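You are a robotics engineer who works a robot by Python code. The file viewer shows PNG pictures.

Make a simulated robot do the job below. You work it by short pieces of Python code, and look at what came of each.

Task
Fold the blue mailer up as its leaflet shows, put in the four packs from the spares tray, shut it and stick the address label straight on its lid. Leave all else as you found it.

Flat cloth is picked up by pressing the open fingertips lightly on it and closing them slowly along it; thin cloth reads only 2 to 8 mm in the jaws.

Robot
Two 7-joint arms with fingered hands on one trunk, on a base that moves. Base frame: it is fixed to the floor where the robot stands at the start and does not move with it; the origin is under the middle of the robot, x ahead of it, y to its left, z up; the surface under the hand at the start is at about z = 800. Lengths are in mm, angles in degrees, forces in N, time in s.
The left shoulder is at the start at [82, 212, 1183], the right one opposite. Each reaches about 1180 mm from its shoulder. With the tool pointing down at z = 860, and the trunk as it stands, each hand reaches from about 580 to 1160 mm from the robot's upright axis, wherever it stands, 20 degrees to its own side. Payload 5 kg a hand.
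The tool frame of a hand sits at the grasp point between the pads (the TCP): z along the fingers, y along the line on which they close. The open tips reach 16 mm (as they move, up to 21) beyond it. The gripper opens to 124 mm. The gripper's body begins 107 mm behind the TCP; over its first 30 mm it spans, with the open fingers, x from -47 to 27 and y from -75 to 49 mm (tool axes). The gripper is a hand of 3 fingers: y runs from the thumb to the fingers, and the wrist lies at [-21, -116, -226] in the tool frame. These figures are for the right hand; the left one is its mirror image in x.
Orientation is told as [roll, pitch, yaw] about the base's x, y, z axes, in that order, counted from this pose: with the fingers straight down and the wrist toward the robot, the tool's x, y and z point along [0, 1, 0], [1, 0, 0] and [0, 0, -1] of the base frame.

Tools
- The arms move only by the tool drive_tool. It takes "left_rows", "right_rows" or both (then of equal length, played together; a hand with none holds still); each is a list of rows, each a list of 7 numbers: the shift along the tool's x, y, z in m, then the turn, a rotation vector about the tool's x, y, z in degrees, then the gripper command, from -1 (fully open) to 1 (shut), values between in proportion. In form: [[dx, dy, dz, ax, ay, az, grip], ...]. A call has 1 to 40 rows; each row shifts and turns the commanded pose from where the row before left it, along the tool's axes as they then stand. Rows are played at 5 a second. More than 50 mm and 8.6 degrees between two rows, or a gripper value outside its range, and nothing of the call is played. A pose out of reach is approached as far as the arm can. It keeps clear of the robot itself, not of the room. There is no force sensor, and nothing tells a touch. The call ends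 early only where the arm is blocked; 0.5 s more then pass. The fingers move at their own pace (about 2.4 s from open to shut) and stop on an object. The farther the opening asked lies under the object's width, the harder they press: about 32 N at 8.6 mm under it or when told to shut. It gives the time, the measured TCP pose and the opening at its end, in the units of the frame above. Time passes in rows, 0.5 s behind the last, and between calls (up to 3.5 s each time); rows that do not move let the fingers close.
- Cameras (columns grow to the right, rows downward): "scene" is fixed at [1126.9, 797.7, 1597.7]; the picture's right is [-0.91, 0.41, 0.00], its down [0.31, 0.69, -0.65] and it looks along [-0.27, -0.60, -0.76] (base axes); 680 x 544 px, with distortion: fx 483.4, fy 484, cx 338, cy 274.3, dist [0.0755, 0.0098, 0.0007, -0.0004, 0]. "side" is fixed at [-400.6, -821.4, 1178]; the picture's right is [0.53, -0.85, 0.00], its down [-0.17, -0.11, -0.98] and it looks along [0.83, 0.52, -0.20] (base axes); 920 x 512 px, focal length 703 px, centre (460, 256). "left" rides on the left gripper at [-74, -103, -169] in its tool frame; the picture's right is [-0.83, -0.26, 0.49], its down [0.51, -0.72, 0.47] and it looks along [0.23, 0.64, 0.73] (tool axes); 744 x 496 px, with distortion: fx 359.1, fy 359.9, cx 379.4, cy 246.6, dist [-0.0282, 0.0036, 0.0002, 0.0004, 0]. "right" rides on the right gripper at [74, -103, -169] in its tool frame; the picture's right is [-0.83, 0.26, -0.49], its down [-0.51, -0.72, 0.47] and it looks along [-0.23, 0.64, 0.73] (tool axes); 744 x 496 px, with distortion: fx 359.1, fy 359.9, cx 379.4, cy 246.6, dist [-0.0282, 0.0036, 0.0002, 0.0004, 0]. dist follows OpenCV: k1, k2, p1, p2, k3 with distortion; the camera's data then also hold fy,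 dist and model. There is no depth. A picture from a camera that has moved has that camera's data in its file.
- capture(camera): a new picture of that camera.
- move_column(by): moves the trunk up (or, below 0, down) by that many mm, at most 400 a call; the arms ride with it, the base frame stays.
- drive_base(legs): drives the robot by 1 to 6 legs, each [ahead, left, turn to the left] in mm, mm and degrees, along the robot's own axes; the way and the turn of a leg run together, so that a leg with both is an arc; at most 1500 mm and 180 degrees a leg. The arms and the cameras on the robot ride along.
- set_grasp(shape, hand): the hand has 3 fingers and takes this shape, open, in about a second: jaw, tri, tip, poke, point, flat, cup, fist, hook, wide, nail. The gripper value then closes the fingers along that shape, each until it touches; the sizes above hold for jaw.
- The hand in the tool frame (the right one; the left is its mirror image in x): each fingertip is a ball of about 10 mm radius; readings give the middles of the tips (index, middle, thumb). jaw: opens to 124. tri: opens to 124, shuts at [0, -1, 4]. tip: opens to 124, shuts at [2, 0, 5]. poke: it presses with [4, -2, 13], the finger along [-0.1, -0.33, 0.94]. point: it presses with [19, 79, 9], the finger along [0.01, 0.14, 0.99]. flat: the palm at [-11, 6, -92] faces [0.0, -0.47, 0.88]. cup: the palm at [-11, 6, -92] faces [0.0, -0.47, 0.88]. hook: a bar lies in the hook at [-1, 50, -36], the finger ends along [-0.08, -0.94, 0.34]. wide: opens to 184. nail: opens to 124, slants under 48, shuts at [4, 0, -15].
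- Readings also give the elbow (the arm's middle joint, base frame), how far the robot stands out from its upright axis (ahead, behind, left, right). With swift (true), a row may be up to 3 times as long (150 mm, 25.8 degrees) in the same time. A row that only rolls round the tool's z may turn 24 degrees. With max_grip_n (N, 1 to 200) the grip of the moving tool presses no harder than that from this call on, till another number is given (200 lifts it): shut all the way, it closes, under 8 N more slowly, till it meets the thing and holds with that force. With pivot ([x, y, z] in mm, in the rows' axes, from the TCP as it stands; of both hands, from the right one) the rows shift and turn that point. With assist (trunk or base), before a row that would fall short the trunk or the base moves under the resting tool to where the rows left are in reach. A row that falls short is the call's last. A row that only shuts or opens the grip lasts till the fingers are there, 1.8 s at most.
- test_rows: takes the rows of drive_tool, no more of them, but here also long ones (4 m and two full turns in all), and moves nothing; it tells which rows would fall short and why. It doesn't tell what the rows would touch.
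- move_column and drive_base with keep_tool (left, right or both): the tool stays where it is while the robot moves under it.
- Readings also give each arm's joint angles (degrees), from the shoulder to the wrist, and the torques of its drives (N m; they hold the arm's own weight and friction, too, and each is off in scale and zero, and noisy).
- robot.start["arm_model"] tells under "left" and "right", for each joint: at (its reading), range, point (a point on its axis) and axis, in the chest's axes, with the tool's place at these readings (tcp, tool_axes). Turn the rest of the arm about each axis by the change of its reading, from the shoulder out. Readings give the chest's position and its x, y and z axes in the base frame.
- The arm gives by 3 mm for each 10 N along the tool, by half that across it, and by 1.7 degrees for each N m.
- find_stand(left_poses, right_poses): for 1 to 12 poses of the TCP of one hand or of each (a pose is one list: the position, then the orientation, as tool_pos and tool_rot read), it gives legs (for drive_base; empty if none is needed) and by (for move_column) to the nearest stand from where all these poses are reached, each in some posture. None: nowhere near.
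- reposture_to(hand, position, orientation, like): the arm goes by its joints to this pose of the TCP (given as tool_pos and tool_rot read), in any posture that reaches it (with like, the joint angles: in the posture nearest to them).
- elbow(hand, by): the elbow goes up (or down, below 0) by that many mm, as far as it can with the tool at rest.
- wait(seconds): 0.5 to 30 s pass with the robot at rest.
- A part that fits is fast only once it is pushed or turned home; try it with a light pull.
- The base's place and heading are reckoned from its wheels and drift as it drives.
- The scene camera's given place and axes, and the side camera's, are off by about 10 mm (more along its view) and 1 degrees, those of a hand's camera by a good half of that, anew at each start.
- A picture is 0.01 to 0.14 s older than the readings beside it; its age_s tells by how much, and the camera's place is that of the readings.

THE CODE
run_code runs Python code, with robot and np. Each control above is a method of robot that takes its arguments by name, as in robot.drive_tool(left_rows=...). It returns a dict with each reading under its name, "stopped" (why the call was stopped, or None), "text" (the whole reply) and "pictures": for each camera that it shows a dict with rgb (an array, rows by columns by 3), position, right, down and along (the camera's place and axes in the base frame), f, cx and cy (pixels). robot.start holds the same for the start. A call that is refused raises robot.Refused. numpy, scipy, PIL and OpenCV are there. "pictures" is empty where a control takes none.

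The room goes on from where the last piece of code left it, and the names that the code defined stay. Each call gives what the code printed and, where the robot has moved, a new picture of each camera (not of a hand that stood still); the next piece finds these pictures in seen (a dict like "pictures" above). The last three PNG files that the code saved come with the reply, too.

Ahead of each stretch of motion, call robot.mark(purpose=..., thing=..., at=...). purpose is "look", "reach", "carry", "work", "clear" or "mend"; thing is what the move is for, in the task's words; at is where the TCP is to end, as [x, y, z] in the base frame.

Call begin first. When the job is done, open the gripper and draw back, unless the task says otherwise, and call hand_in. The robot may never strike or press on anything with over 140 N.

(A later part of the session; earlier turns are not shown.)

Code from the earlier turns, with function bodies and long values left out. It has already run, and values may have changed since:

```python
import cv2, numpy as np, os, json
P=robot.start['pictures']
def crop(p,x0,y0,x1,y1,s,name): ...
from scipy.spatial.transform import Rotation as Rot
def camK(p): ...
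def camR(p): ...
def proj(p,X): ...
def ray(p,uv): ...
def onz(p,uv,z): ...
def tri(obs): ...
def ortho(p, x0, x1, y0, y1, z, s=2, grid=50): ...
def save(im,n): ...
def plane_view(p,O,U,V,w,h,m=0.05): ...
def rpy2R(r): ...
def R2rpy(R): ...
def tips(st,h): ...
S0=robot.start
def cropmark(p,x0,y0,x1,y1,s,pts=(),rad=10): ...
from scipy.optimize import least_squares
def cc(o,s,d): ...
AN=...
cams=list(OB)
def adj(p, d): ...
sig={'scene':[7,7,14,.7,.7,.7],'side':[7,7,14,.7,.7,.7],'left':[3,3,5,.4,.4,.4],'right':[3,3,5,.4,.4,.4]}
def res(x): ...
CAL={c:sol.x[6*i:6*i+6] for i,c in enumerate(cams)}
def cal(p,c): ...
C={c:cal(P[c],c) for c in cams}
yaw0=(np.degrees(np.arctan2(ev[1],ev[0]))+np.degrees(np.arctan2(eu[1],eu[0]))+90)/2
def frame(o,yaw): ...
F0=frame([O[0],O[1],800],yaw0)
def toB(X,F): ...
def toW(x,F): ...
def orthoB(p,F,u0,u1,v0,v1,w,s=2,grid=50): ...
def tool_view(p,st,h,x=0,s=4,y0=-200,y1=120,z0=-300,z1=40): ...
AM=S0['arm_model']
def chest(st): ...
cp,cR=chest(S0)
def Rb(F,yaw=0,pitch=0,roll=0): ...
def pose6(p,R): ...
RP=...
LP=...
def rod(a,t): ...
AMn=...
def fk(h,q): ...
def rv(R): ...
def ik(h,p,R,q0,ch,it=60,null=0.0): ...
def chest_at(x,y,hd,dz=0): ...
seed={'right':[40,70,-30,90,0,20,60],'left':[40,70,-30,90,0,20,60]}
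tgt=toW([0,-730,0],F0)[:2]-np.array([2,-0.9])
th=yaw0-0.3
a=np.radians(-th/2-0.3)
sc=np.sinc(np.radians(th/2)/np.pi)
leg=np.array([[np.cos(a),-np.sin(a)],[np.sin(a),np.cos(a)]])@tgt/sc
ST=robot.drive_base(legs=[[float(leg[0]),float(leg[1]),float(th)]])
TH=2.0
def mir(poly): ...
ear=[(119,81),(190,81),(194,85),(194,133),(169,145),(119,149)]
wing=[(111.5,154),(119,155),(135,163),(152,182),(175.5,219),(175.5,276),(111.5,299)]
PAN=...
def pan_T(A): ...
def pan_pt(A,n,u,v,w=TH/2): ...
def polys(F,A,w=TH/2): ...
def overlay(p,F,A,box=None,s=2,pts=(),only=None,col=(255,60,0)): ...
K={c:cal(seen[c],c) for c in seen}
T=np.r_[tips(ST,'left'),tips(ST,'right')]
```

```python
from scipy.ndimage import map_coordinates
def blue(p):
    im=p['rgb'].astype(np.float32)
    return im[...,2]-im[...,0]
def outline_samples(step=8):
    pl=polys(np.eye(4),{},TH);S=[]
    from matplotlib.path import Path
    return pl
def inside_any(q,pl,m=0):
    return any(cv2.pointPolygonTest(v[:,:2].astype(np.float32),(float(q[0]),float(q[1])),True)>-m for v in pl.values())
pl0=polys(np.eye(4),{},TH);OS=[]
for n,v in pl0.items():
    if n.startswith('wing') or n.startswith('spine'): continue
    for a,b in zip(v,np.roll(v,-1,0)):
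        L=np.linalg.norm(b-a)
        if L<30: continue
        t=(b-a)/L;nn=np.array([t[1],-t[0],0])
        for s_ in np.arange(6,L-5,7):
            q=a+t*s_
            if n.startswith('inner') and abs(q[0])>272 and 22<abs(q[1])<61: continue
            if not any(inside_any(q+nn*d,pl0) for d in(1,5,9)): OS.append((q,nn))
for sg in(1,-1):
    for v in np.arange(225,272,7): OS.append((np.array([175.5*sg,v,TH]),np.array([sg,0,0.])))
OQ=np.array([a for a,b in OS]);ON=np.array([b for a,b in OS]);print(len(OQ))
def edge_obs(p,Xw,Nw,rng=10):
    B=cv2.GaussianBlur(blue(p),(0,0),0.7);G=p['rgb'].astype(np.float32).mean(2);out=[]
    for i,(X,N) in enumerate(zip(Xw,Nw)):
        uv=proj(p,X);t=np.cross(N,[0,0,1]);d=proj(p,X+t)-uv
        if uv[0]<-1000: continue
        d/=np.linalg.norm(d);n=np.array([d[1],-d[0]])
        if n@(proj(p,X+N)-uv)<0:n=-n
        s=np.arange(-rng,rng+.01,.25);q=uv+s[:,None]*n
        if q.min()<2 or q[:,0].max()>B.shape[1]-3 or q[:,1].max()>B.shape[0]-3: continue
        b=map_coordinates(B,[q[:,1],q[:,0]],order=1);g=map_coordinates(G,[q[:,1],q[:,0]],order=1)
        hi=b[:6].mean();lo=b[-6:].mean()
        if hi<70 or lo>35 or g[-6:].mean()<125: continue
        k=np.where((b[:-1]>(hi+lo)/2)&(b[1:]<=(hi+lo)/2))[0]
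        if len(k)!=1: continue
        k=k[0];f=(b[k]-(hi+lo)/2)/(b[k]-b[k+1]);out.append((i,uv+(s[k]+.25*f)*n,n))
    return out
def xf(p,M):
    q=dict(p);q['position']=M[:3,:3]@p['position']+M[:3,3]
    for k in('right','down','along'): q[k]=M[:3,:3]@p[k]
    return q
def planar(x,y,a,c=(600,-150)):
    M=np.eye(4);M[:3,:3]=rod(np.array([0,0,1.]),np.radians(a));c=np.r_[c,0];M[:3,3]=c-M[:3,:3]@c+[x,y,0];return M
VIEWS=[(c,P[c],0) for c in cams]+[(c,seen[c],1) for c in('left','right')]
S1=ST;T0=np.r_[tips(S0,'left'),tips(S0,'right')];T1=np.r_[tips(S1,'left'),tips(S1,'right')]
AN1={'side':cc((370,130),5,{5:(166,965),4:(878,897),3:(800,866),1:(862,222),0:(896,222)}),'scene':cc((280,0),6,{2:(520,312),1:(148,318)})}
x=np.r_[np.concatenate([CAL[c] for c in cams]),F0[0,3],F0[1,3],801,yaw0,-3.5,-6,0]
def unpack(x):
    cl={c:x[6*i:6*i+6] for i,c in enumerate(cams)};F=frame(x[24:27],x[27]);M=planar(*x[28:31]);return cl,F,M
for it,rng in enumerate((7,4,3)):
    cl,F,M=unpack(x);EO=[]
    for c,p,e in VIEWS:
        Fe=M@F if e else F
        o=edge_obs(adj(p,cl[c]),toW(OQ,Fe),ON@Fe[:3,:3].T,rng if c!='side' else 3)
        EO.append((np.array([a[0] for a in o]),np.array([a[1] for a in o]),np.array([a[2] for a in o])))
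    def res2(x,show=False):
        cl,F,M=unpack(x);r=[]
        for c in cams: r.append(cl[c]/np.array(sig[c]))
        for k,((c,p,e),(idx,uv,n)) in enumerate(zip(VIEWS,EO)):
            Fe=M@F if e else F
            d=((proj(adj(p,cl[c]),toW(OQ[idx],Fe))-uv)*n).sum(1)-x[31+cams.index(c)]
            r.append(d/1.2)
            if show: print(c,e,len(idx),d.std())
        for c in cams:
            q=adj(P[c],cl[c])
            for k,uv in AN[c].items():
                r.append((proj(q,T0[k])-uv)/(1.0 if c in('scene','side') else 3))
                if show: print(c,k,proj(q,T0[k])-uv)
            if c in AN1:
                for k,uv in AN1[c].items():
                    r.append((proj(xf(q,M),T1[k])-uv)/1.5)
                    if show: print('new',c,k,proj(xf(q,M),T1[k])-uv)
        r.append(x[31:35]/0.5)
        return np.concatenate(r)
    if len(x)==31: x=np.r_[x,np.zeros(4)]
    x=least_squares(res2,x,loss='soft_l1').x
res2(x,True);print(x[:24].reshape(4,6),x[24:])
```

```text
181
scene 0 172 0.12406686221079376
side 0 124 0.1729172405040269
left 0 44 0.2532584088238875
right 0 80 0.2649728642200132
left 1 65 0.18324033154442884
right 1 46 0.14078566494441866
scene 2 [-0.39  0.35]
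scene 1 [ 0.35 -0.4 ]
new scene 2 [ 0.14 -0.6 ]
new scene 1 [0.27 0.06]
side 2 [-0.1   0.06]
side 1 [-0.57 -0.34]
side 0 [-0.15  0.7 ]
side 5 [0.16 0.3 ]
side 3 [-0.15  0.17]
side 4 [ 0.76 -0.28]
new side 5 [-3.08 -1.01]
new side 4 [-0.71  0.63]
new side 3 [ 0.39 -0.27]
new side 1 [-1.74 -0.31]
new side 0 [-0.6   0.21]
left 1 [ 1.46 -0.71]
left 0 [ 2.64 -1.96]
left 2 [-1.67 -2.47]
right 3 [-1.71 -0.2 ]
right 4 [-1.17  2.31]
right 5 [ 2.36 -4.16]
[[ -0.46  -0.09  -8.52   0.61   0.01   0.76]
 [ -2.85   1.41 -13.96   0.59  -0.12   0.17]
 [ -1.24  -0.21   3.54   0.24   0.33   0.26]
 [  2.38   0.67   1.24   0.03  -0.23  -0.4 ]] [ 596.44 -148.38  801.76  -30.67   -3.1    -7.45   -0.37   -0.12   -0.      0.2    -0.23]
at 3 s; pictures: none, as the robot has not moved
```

```python
from scipy.spatial.transform import Slerp
CAL,Fw,MD=unpack(x)
F=MD@Fw; F1=F.copy()
PIC={}
def calp(p,c):
    q=adj(p,CAL[c])
    return xf(q,MD) if c in('scene','side') else q
def upd(r):
    for c,p in r.get('pictures',{}).items(): PIC[c]=calp(p,c)
for c in seen: PIC[c]=calp(seen[c],c)
def cap(*cs):
    for c in cs or cams: upd(robot.capture(camera=c))
def meas(h,st=None):
    st=st or ST; return np.array(st[h+'_tool_pos']),rpy2R(st[h+'_tool_rot'])
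CMD={h:[*meas(h),-1.0] for h in('left','right')}
def gv(o): return float(np.clip(1-o/62,-1,1))
def nrows(a,b,v=45,w=8):
    return max(1,int(np.ceil(max(np.linalg.norm(b[0]-a[0])/v,np.degrees(np.linalg.norm(rv(a[1].T@b[1])))/w))))
def seg(a,b,n=None,v=45,w=8):
    n=max(n or 0,nrows(a,b,48,8.5)) if n else nrows(a,b,v,w)
    r=rv(a[1].T@b[1])
    return [(a[0]+(b[0]-a[0])*t,a[1]@Rot.from_rotvec(r*t).as_matrix(),a[2]+(b[2]-a[2])*t) for t in np.arange(1,n+1)/n]
def path(h,wps,start=None):
    cur=start or tuple(CMD[h]);out=[]
    for w in wps:
        b=(np.array(w[0],float),w[1],w[2]);out+=seg(cur,b,*w[3:]);cur=b
    return out
def rows_of(h,ps,start=None):
    cur=start or tuple(CMD[h]);rows=[]
    for p,R,g in ps:
        rows.append([float(a) for a in np.r_[cur[1].T@(p-cur[0])/1000,np.degrees(rv(cur[1].T@R)),g]]);cur=(p,R,g)
    return rows
def both(L,R):
    n=max(len(L or []),len(R or []))
    if L: L=L+[L[-1]]*(n-len(L))
    if R: R=R+[R[-1]]*(n-len(R))
    return L,R,n
def test(L=None,R=None):
    L,R,n=both(L,R);kw={}
    k=int(np.ceil(n/40));idx=sorted(set(list(range(k-1,n,k))+[n-1]))[-40:]
    if L: kw['left_rows']=rows_of('left',[L[i] for i in idx])
    if R: kw['right_rows']=rows_of('right',[R[i] for i in idx])
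    print(n,'rows:',robot.test_rows(**kw)['text'])
def report(hs=('left','right')):
    for h in hs:
        p,R=meas(h)
        print(h,'B',toB(p,F),'err',(p-CMD[h][0])@F[:3,:3],'rot',np.round(np.degrees(rv(R@CMD[h][1].T))@F[:3,:3],1),'open',ST[h+'_opening'],'q',ST[h+'_joint angles'],'elbow',np.round(toB(ST[h+'_elbow'],F)))
        print('   tips',np.round(toB(tips(ST,h),F),1).tolist(),'tool',ST[h+'_fingertips'],'tq',ST[h+'_joint torques'])
HIST=[]
def go(L=None,R=None,**kw):
    global ST
    L,R,n=both(L,R)
    for i in range(0,n,40):
        a={}
        if L: a['left_rows']=rows_of('left',L[i:i+40])
        if R: a['right_rows']=rows_of('right',R[i:i+40])
        ST=robot.drive_tool(**a,**kw);upd(ST);HIST.append((ST,dict(PIC)))
        if L: CMD['left']=list(L[i:i+40][-1])
        if R: CMD['right']=list(R[i:i+40][-1])
        if ST['stopped']:
            print('STOPPED',ST['stopped']);print(ST['text']);break
    print('t',ST['t']);report()
    return not ST['stopped']
def rebase(*hs):
    for h in hs: CMD[h][0],CMD[h][1]=meas(h)
def mark(purpose,thing,at): robot.mark(purpose=purpose,thing=thing,at=[float(round(a,1)) for a in at])
def WP(pb,yaw,pitch,o,off=(0,0,0),roll=0,n=None,Fr=None):
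    Fr=F if Fr is None else Fr
    R=Rb(Fr,yaw,pitch,roll);p=toW(pb,Fr)-R@np.array(off,float)
    return (p,R,gv(o)) if n is None else (p,R,gv(o),n)
def thumb(o): return np.array([0,-10.5-o/2,4+5*np.sin(np.pi*o/124)-2*o/124])
print(toB(meas('left')[0],F),toB(meas('right')[0],F))
Lp=path('left',[WP((-40,25,70),-35,0,44,n=14)])
Rp=path('right',[WP((140,-215,60),10,45,50,thumb(50),n=14)])
test(Lp,Rp)
ch=chest(ST)
for h,ps in(('left',Lp),('right',Rp)):
    q=ST[h+'_joint angles']
    for p,R,g in ps: q,e,m,el=ik(h,p,R,q,ch)
    print(h,q,e,m,toB(el,F))
```

```text
[ 56.01 103.78 290.44] [ 530.73 -223.18  203.44]
14 rows: right hand would fall short: row 5, 6, 7, 8, 9, 10, 11, 12, 13, 14 (row 5: joint 4 at its end (1 is at the shoulder); short by 19.0 mm and 2.0 degrees; the last pose is in reach with the trunk moved by 100.0 mm; with assist the robot looks for a place from which the rows are in reach)
left fingertips at the last pose, as now bent (base frame): [[655.0, -202.0, 869.0], [678.0, -192.0, 868.0], [605.0, -68.0, 871.0]]
right fingertips at the last pose, as now bent (base frame): [[408.0, -182.0, 941.0], [401.0, -205.0, 941.0], [310.0, -153.0, 841.0]]
left [ 88.7   37.57 -58.51 107.47  52.75 -72.63  25.09] 0.000666172786249859 36.52857474702395 [-477.18 -300.46  183.82]
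right [ 50.66  63.9  -61.59 144.   -35.22 -67.89  81.97] 79.03658040957491 0.0 [ 627.95 -556.44  161.59]
at 3 s; pictures: scene, side
```

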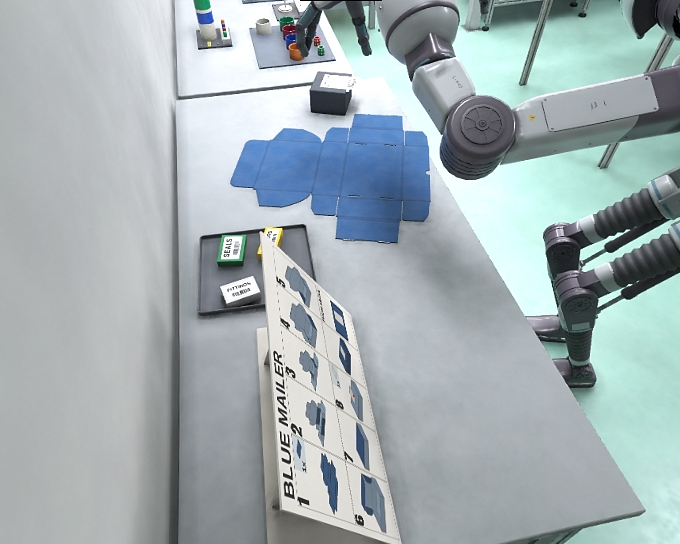

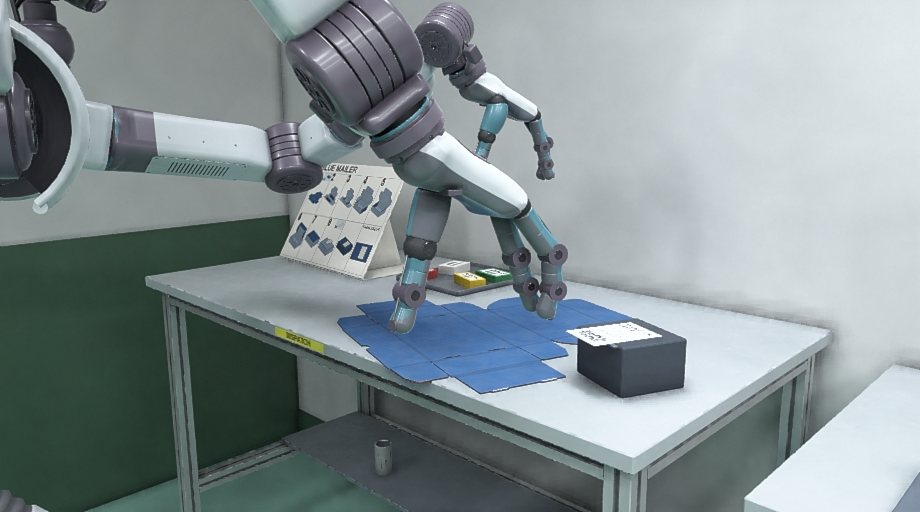

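```python
def spline(h,wps,n,start=None,ease=True):
    from scipy.interpolate import PchipInterpolator,CubicSpline
    cur=start or tuple(CMD[h]);W=[cur]+[w[:3] for w in wps]
    d=[0]+[max(np.linalg.norm(b[0]-a[0]),5.6*np.degrees(np.linalg.norm(rv(a[1].T@b[1]))),1) for a,b in zip(W,W[1:])];s=np.cumsum(d)
    f=PchipInterpolator(s,np.array([w[0] for w in W]));sl=Slerp(s,Rot.from_matrix([w[1] for w in W]));g=[w[2] for w in W]
    while True:
        t=np.arange(1,n+1)/n
        if ease: t=0.6*t+0.4*(3*t*t-2*t**3)
        t=np.clip(t*s[-1],0,s[-1])
        out=[(f(a),sl(a).as_matrix(),float(np.interp(a,s,g))) for a in t]
        if all(nrows(a,b,49,8.5)==1 for a,b in zip([cur]+out,out)): return out
        n+=1
Lp=spline('left',[WP((-10,60,200),-15,0,80),WP((-40,25,45),-35,0,44)],14)
Rp=spline('right',[WP((330,-140,170),18,8,80),WP((132,-172,35),25,33,50,thumb(50))],14)
R2=Rp+path('right',[WP((119,-158,-14),25,35,50,thumb(50))],Rp[-1])
test(Lp,R2)
def simq(h,ps):
    q=ST[h+'_joint angles'];ch=chest(ST)
    for p,R,g in ps: q,e,m,el=ik(h,p,R,q,ch)
    print(h,np.round(q),round(e),round(m),np.round(toB(el,F)))
simq('left',Lp);simq('right',Rp);simq('right',R2)
```

```text
16 rows: every row is in reach
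left fingertips at the last pose, as now bent (base frame): [[655.0, -202.0, 843.0], [678.0, -192.0, 842.0], [605.0, -68.0, 845.0]]
right fingertips at the last pose, as now bent (base frame): [[483.0, -175.0, 853.0], [481.0, -200.0, 852.0], [364.0, -172.0, 772.0]]
left [ 87.  38. -59. 107.  51. -71.  25.] 0 37 [-477. -307.  172.]
right [-46. 121.  40. 142. -23. -57. 111.] 0 2 [ 612. -388.  411.]
right [-55. 125.  41. 137. -31. -60. 116.] 0 7 [ 591. -357.  376.]
at 3 s; pictures: scene, side
```

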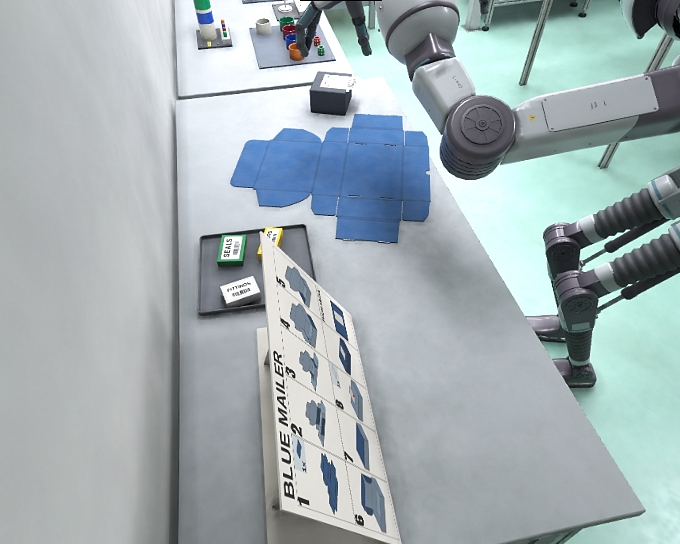

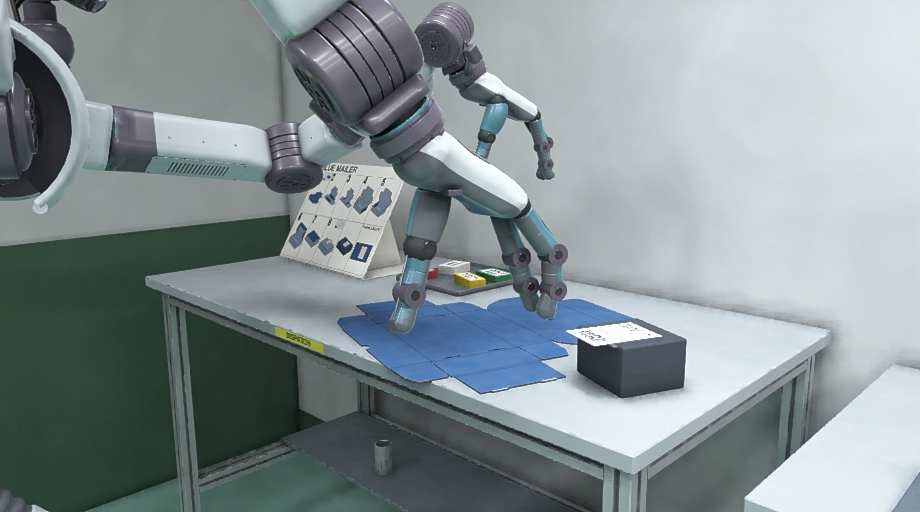

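```python
mark('reach','blue mailer front wall',Rp[-1][0])
go(Lp,Rp)
T=np.r_[tips(ST,'left'),tips(ST,'right')]
save(overlay(PIC['right'],F,{},None,2,T),'a.png')
save(overlay(PIC['left'],F,{},None,2,T),'b.png')
save(overlay(PIC['side'],F,{},(300,200,620,420),4,T),'c.png')
```

```text
t 6.1
left B [-39.79  22.09  46.94] err [ 0.21 -2.91  1.94] rot [0.3 0.3 0. ] open 43.5 q [86.8, 37.6, -59.0, 107.3, 50.8, -71.1, 25.0] elbow [-477. -306.  174.]
   tips [[-15.2, 41.8, 42.2], [-33.9, 56.3, 42.3], [-58.4, -5.8, 42.1]] tool [[-8.9, 30.3, 4.7], [14.8, 31.4, 4.8], [-0.8, -33.5, 4.8]] tq [35.92, -0.13, 15.09, 2.24, -0.42, 1.5, -0.83]
right B [ 120.86 -149.67   60.64] err [-0.39 -0.72 -0.38] rot [ 0.1  0.3 -0.1] open 48.7 q [-40.7, 125.4, 32.5, 142.2, -24.9, -59.5, 118.1] elbow [ 592. -366.  443.]
   tips [[100.4, -123.3, 76.5], [121.3, -113.5, 75.9], [131.8, -175.7, 37.5]] tool [[7.5, 35.9, 4.6], [-15.5, 35.7, 5.0], [0.9, -36.3, 3.9]] tq [25.32, 5.65, 11.93, 6.14, -1.33, -0.75, 0.43]
at 6 s; pictures: scene, right, left, side, a.png, b.png, c.png
```

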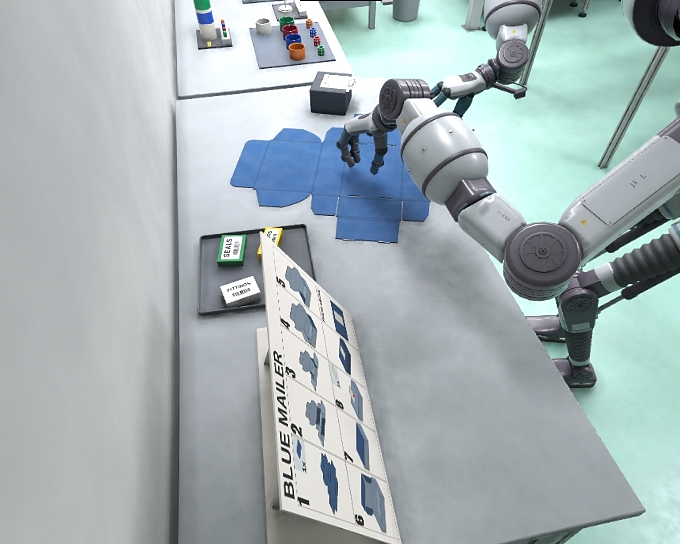

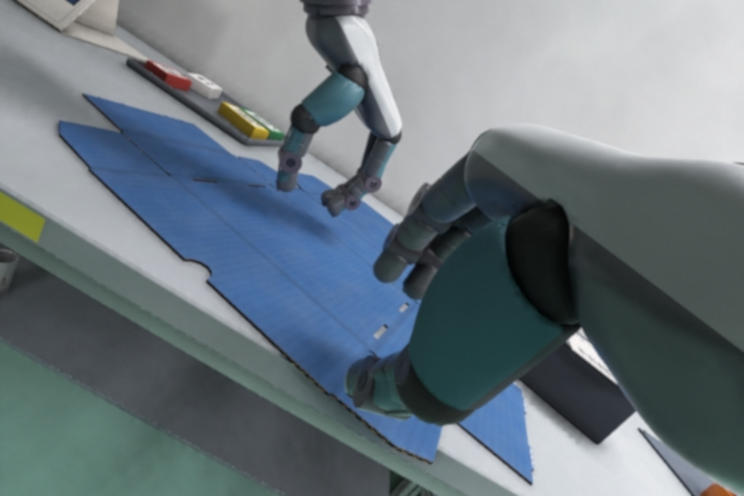

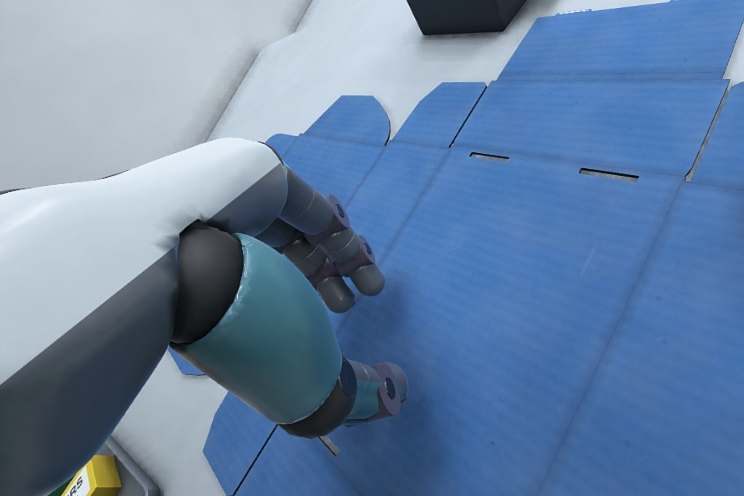

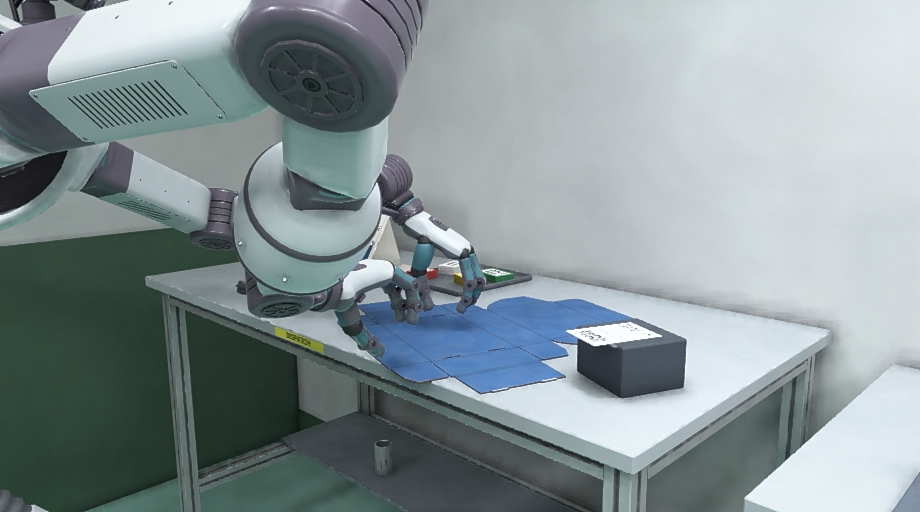

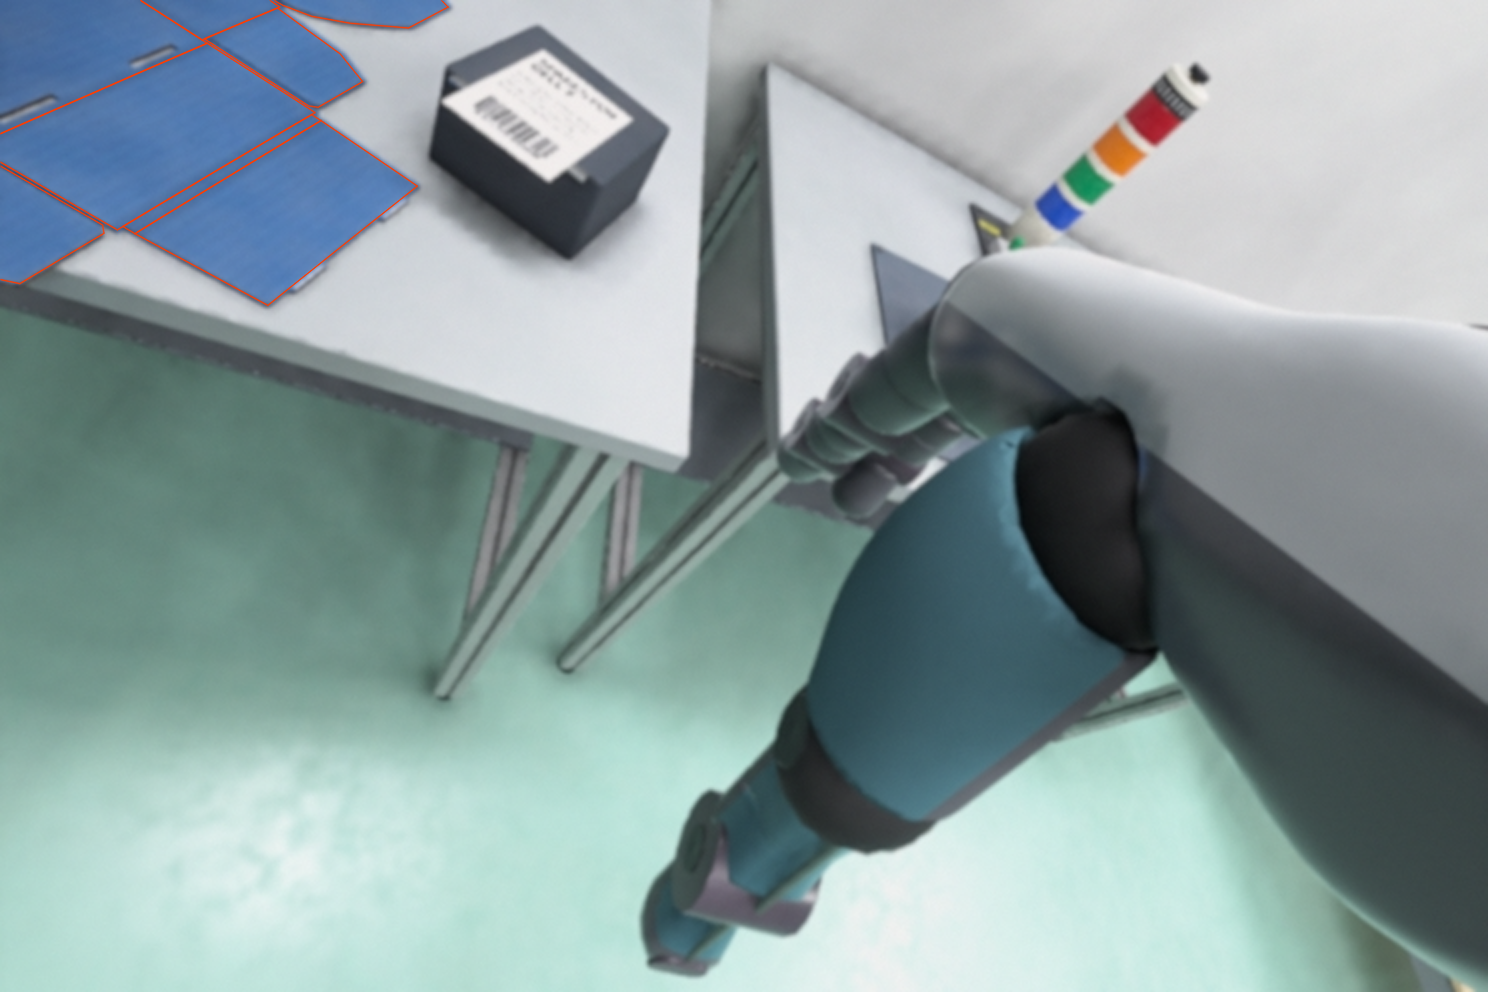

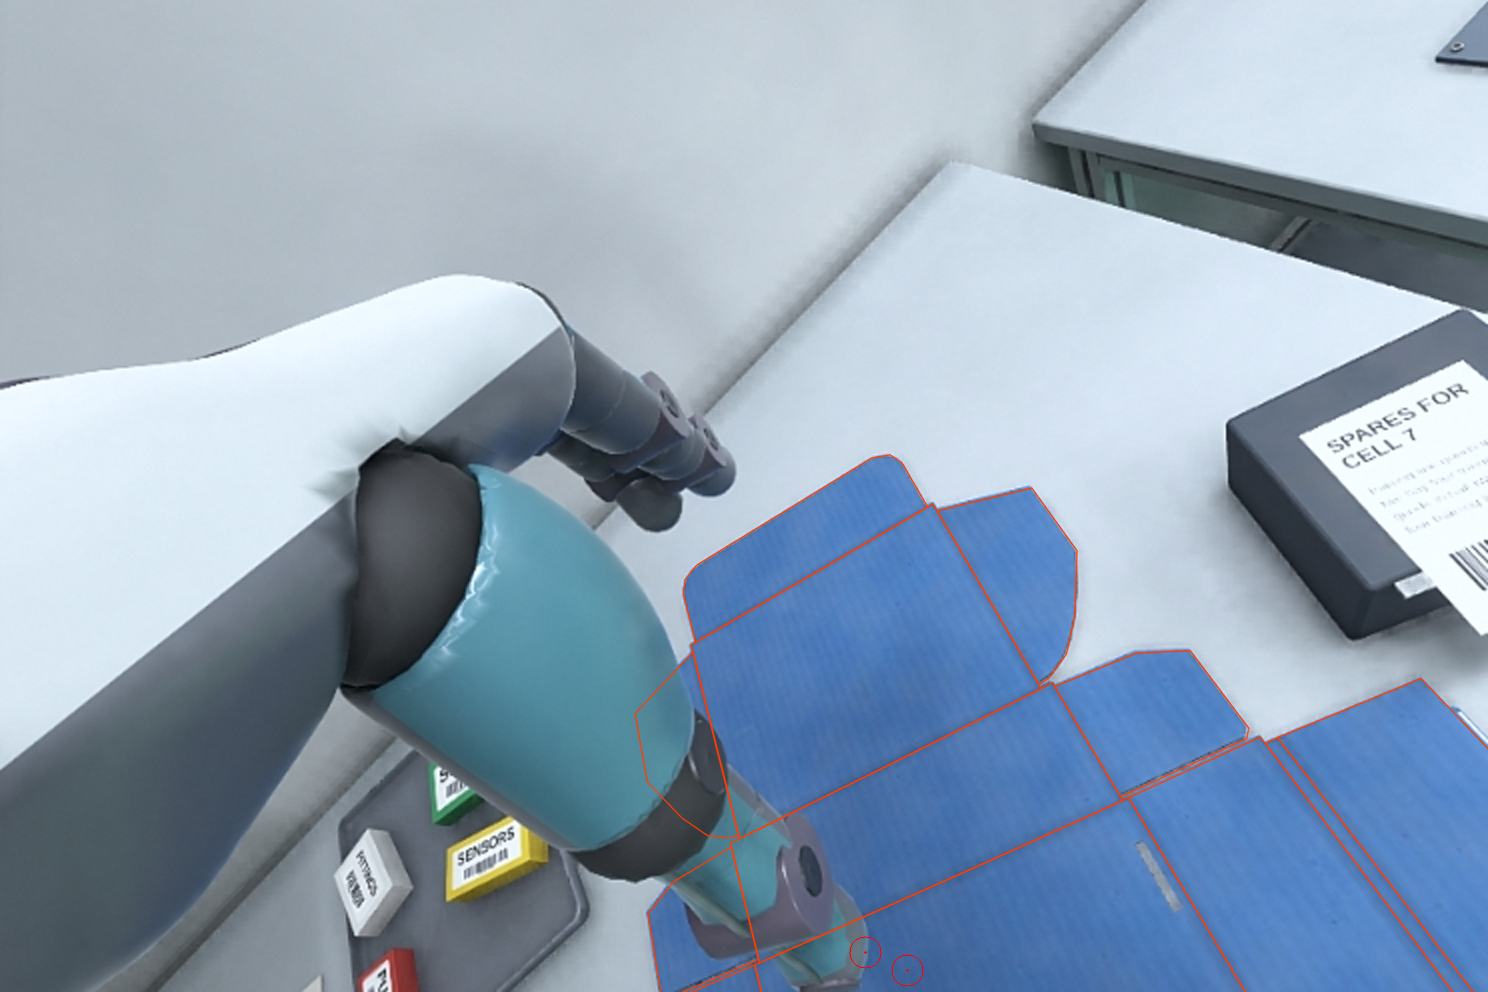

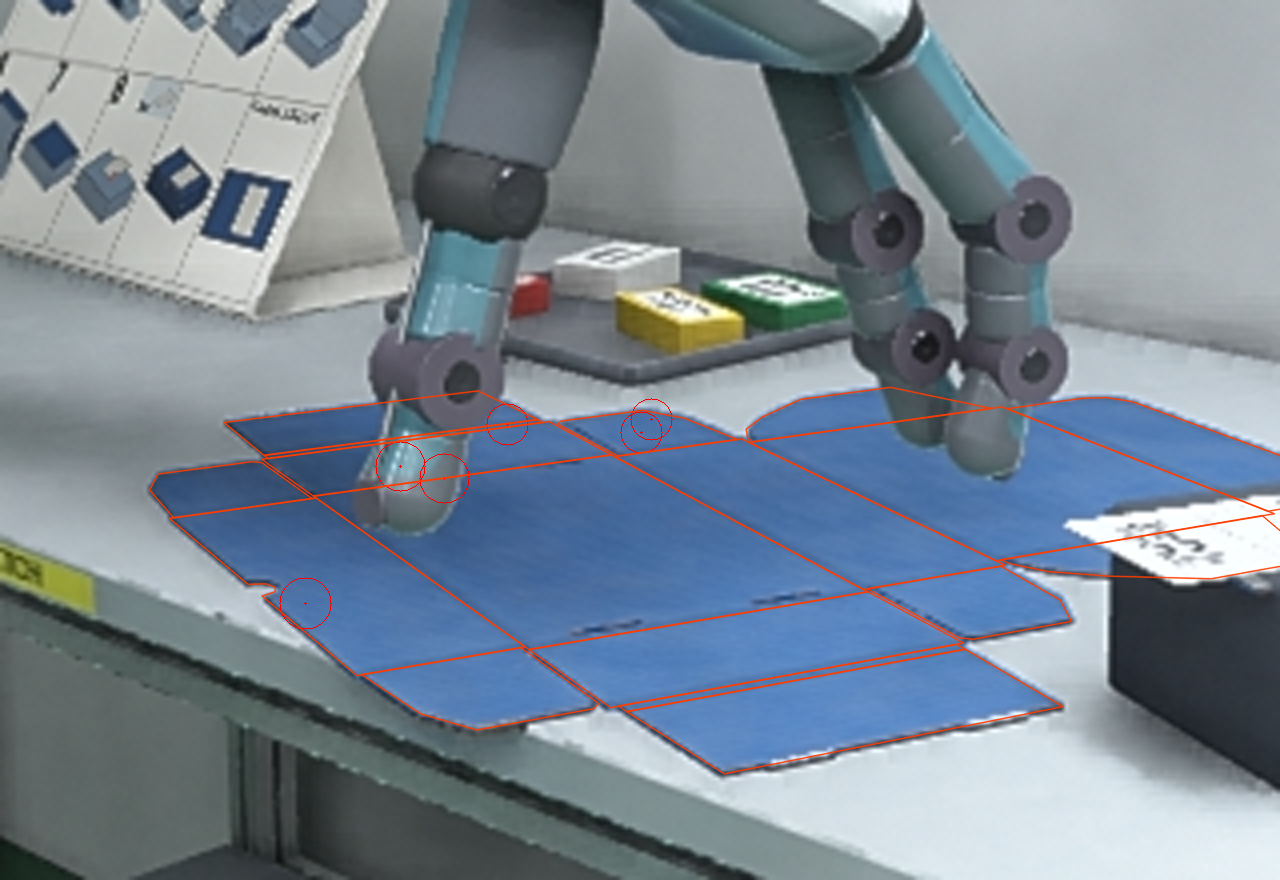

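```python
def useseen():
    for c in seen: PIC[c]=calp(seen[c],c)
useseen()
V2=dict(PIC);S2=ST
save(overlay(PIC['right'],F,{},None,2,T),'a.png')
save(overlay(PIC['left'],F,{},None,2,T),'b.png')
a=orthoB(PIC['right'],F,0,260,-200,-60,0,4,20)
b=cv2.resize(PIC['right']['rgb'][120:230,260:410],None,fx=1040/150,fy=1040/150,interpolation=cv2.INTER_CUBIC)
save(np.vstack([a,b]),'c.png')
for c in('left','right'): print(PIC[c]['position'],seen[c]['position'],meas(c)[0]+meas(c)[1]@np.array([74 if c=='right' else -74,-103,-169]))
```

```text
[ 524.92  -70.9  1014.33] [ 522.2  -69.1 1016.2] [ 522.11  -69.31 1017.  ]
[232.63 -92.58 948.06] [232.1 -89.9 947.6] [232.97 -89.89 947.74]
at 6 s; pictures: a.png, b.png, c.png
```

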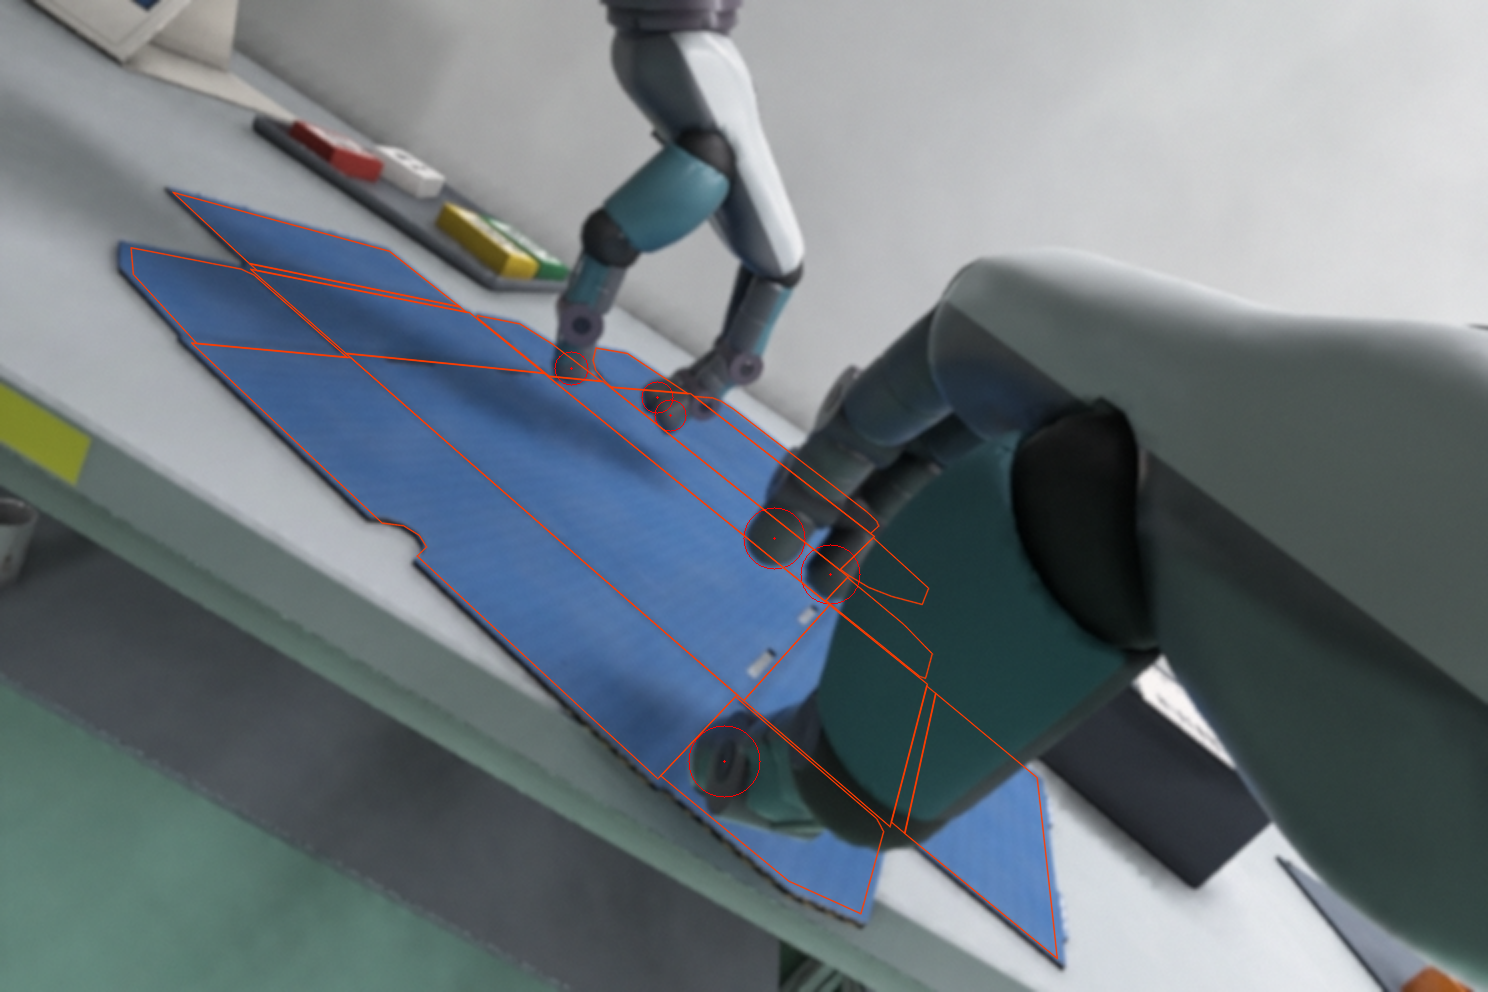

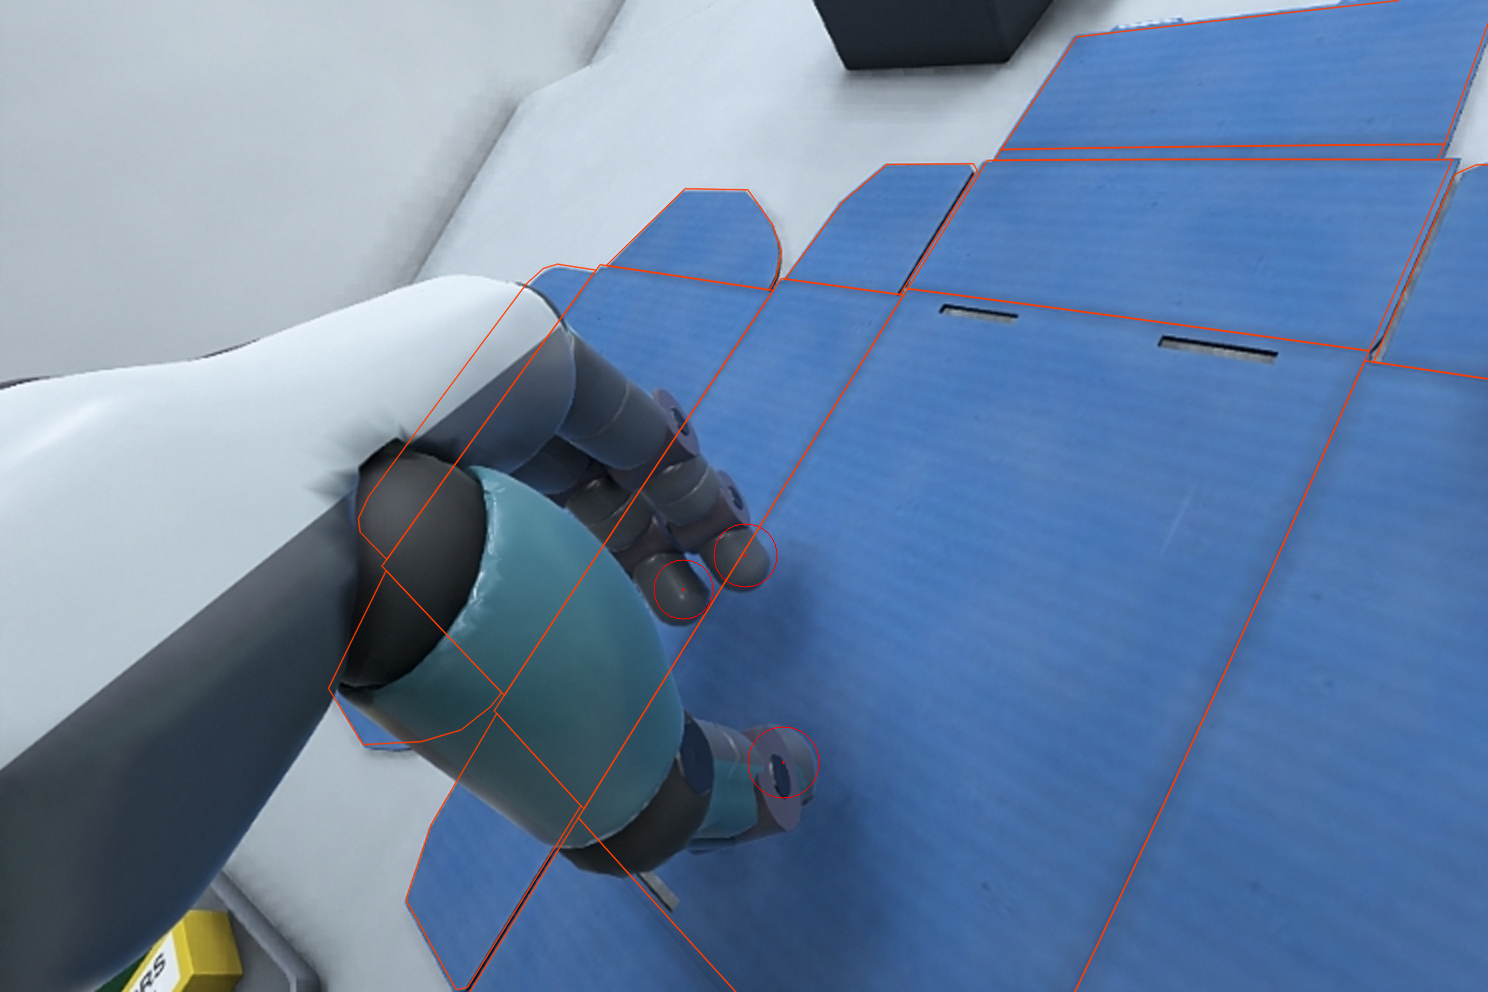

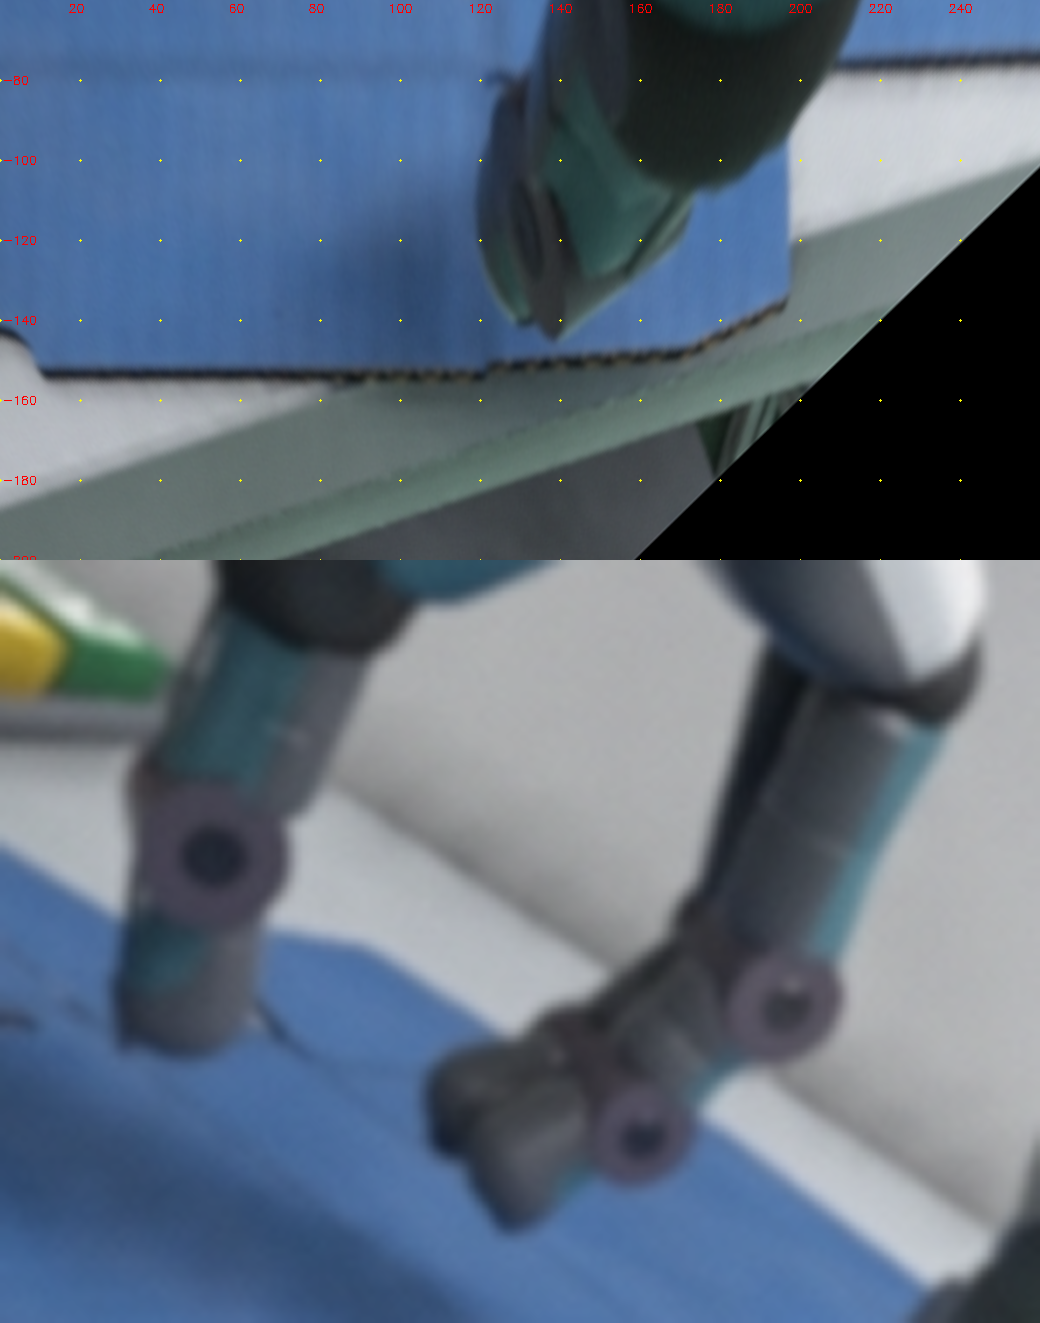

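```python
VIEWS=VIEWS[:6]+[(c,seen[c],1) for c in('left','right')]
NV=len(VIEWS)
xx=np.r_[x,np.zeros(6*NV)]
T2=np.r_[tips(S2,'left'),tips(S2,'right')]
AN2={'right':{2:(571/2,366/2),3:(777/2,541/2),4:(831/2,574/2)},'left':{0:(742/2,563/2),1:(678/2,597/2)}}
def vcam(xx,k):
    cl,_,_=unpack(xx);c,p,e=VIEWS[k];return adj(adj(p,cl[c]),xx[35+6*k:41+6*k])
for it,rng in enumerate((5,4,3)):
    cl,Fw,M=unpack(xx);EO=[]
    for k,(c,p,e) in enumerate(VIEWS):
        Fe=M@Fw if e else Fw
        o=edge_obs(vcam(xx,k),toW(OQ,Fe),ON@Fe[:3,:3].T,rng+(2 if k>5 else 0) if c!='side' else 3)
        EO.append((np.array([a[0] for a in o]),np.array([a[1] for a in o]),np.array([a[2] for a in o])))
    def res3(xx,show=False):
        cl,Fw,M=unpack(xx);r=[]
        for c in cams: r.append(cl[c]/np.array(sig[c]))
        for k,((c,p,e),(idx,uv,n)) in enumerate(zip(VIEWS,EO)):
            Fe=M@Fw if e else Fw
            d=((proj(vcam(xx,k),toW(OQ[idx],Fe))-uv)*n).sum(1)-xx[31+cams.index(c)]
            r.append(d/1.2)
            r.append(xx[35+6*k:41+6*k]/np.array([.5,.5,.5,.08,.08,.08])*(10 if c in('scene','side') else 1))
            if show: print(c,e,len(idx),d.std(),xx[35+6*k:41+6*k])
        for c in cams:
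            q=adj(P[c],cl[c])
            for k,uv in AN[c].items(): r.append((proj(q,T0[k])-uv)/(1.0 if c in('scene','side') else 3))
            if c in AN1:
                for k,uv in AN1[c].items(): r.append((proj(xf(q,M),T1[k])-uv)/1.5)
            if c in AN2:
                for k,uv in AN2[c].items():
                    d=proj(vcam(xx,6+(c=='right')),T2[k])-uv;r.append(d/1.5)
                    if show: print(c,k,d)
        r.append(xx[31:35]/0.5)
        return np.concatenate(r)
    xx=least_squares(res3,xx,loss='soft_l1').x
res3(xx,True);print(xx[:24].reshape(4,6),xx[24:35])
CAL,Fw,MD=unpack(xx);F=MD@Fw;print(toB(F[:3,3],F1));useseen()
save(overlay(PIC['right'],F,{},None,2,T),'a.png')
save(orthoB(PIC['right'],F,0,260,-200,-60,0,4,20),'c.png')
```

```text
scene 0 172 0.12354335649299425 [ 0.  0. -0. -0.  0.  0.]
side 0 123 0.18888571461194267 [ 0.  0. -0.  0.  0. -0.]
left 0 41 0.17172989710304928 [-0.23 -0.11  0.01  0.01 -0.06 -0.04]
right 0 79 0.24902214073275275 [ 0.08  0.13 -0.18 -0.01  0.04  0.01]
left 1 47 0.2055710289617048 [ 0.24  0.17 -0.19 -0.01  0.11  0.02]
right 1 46 0.11468451125756461 [-0.12 -0.05 -0.11  0.03 -0.05 -0.01]
left 1 55 0.356437464514585 [ 0.18 -0.22  0.19  0.01 -0.01  0.02]
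right 1 56 0.1833330071278345 [-0.01 -0.06  0.31 -0.01 -0.01 -0.01]
left 0 [-0.75 -0.74]
left 1 [ 0.67 -0.99]
right 2 [-0.06  0.82]
right 3 [-0.66 -1.01]
right 4 [0.99 0.76]
[[  1.25  -0.15  -8.95   0.61  -0.05   0.63]
 [ -0.61   1.32 -12.58   0.59  -0.21   0.14]
 [  2.31  -2.95   2.4   -0.    -0.2    0.36]
 [  1.91   1.36   3.74   0.22  -0.25  -0.47]] [ 596.51 -148.74  801.95  -30.51   -4.31   -6.59   -0.37   -0.13    0.04   -0.25   -0.24]
[ 0.16 -1.24  0.18]
at 6 s; pictures: a.png, c.png
```

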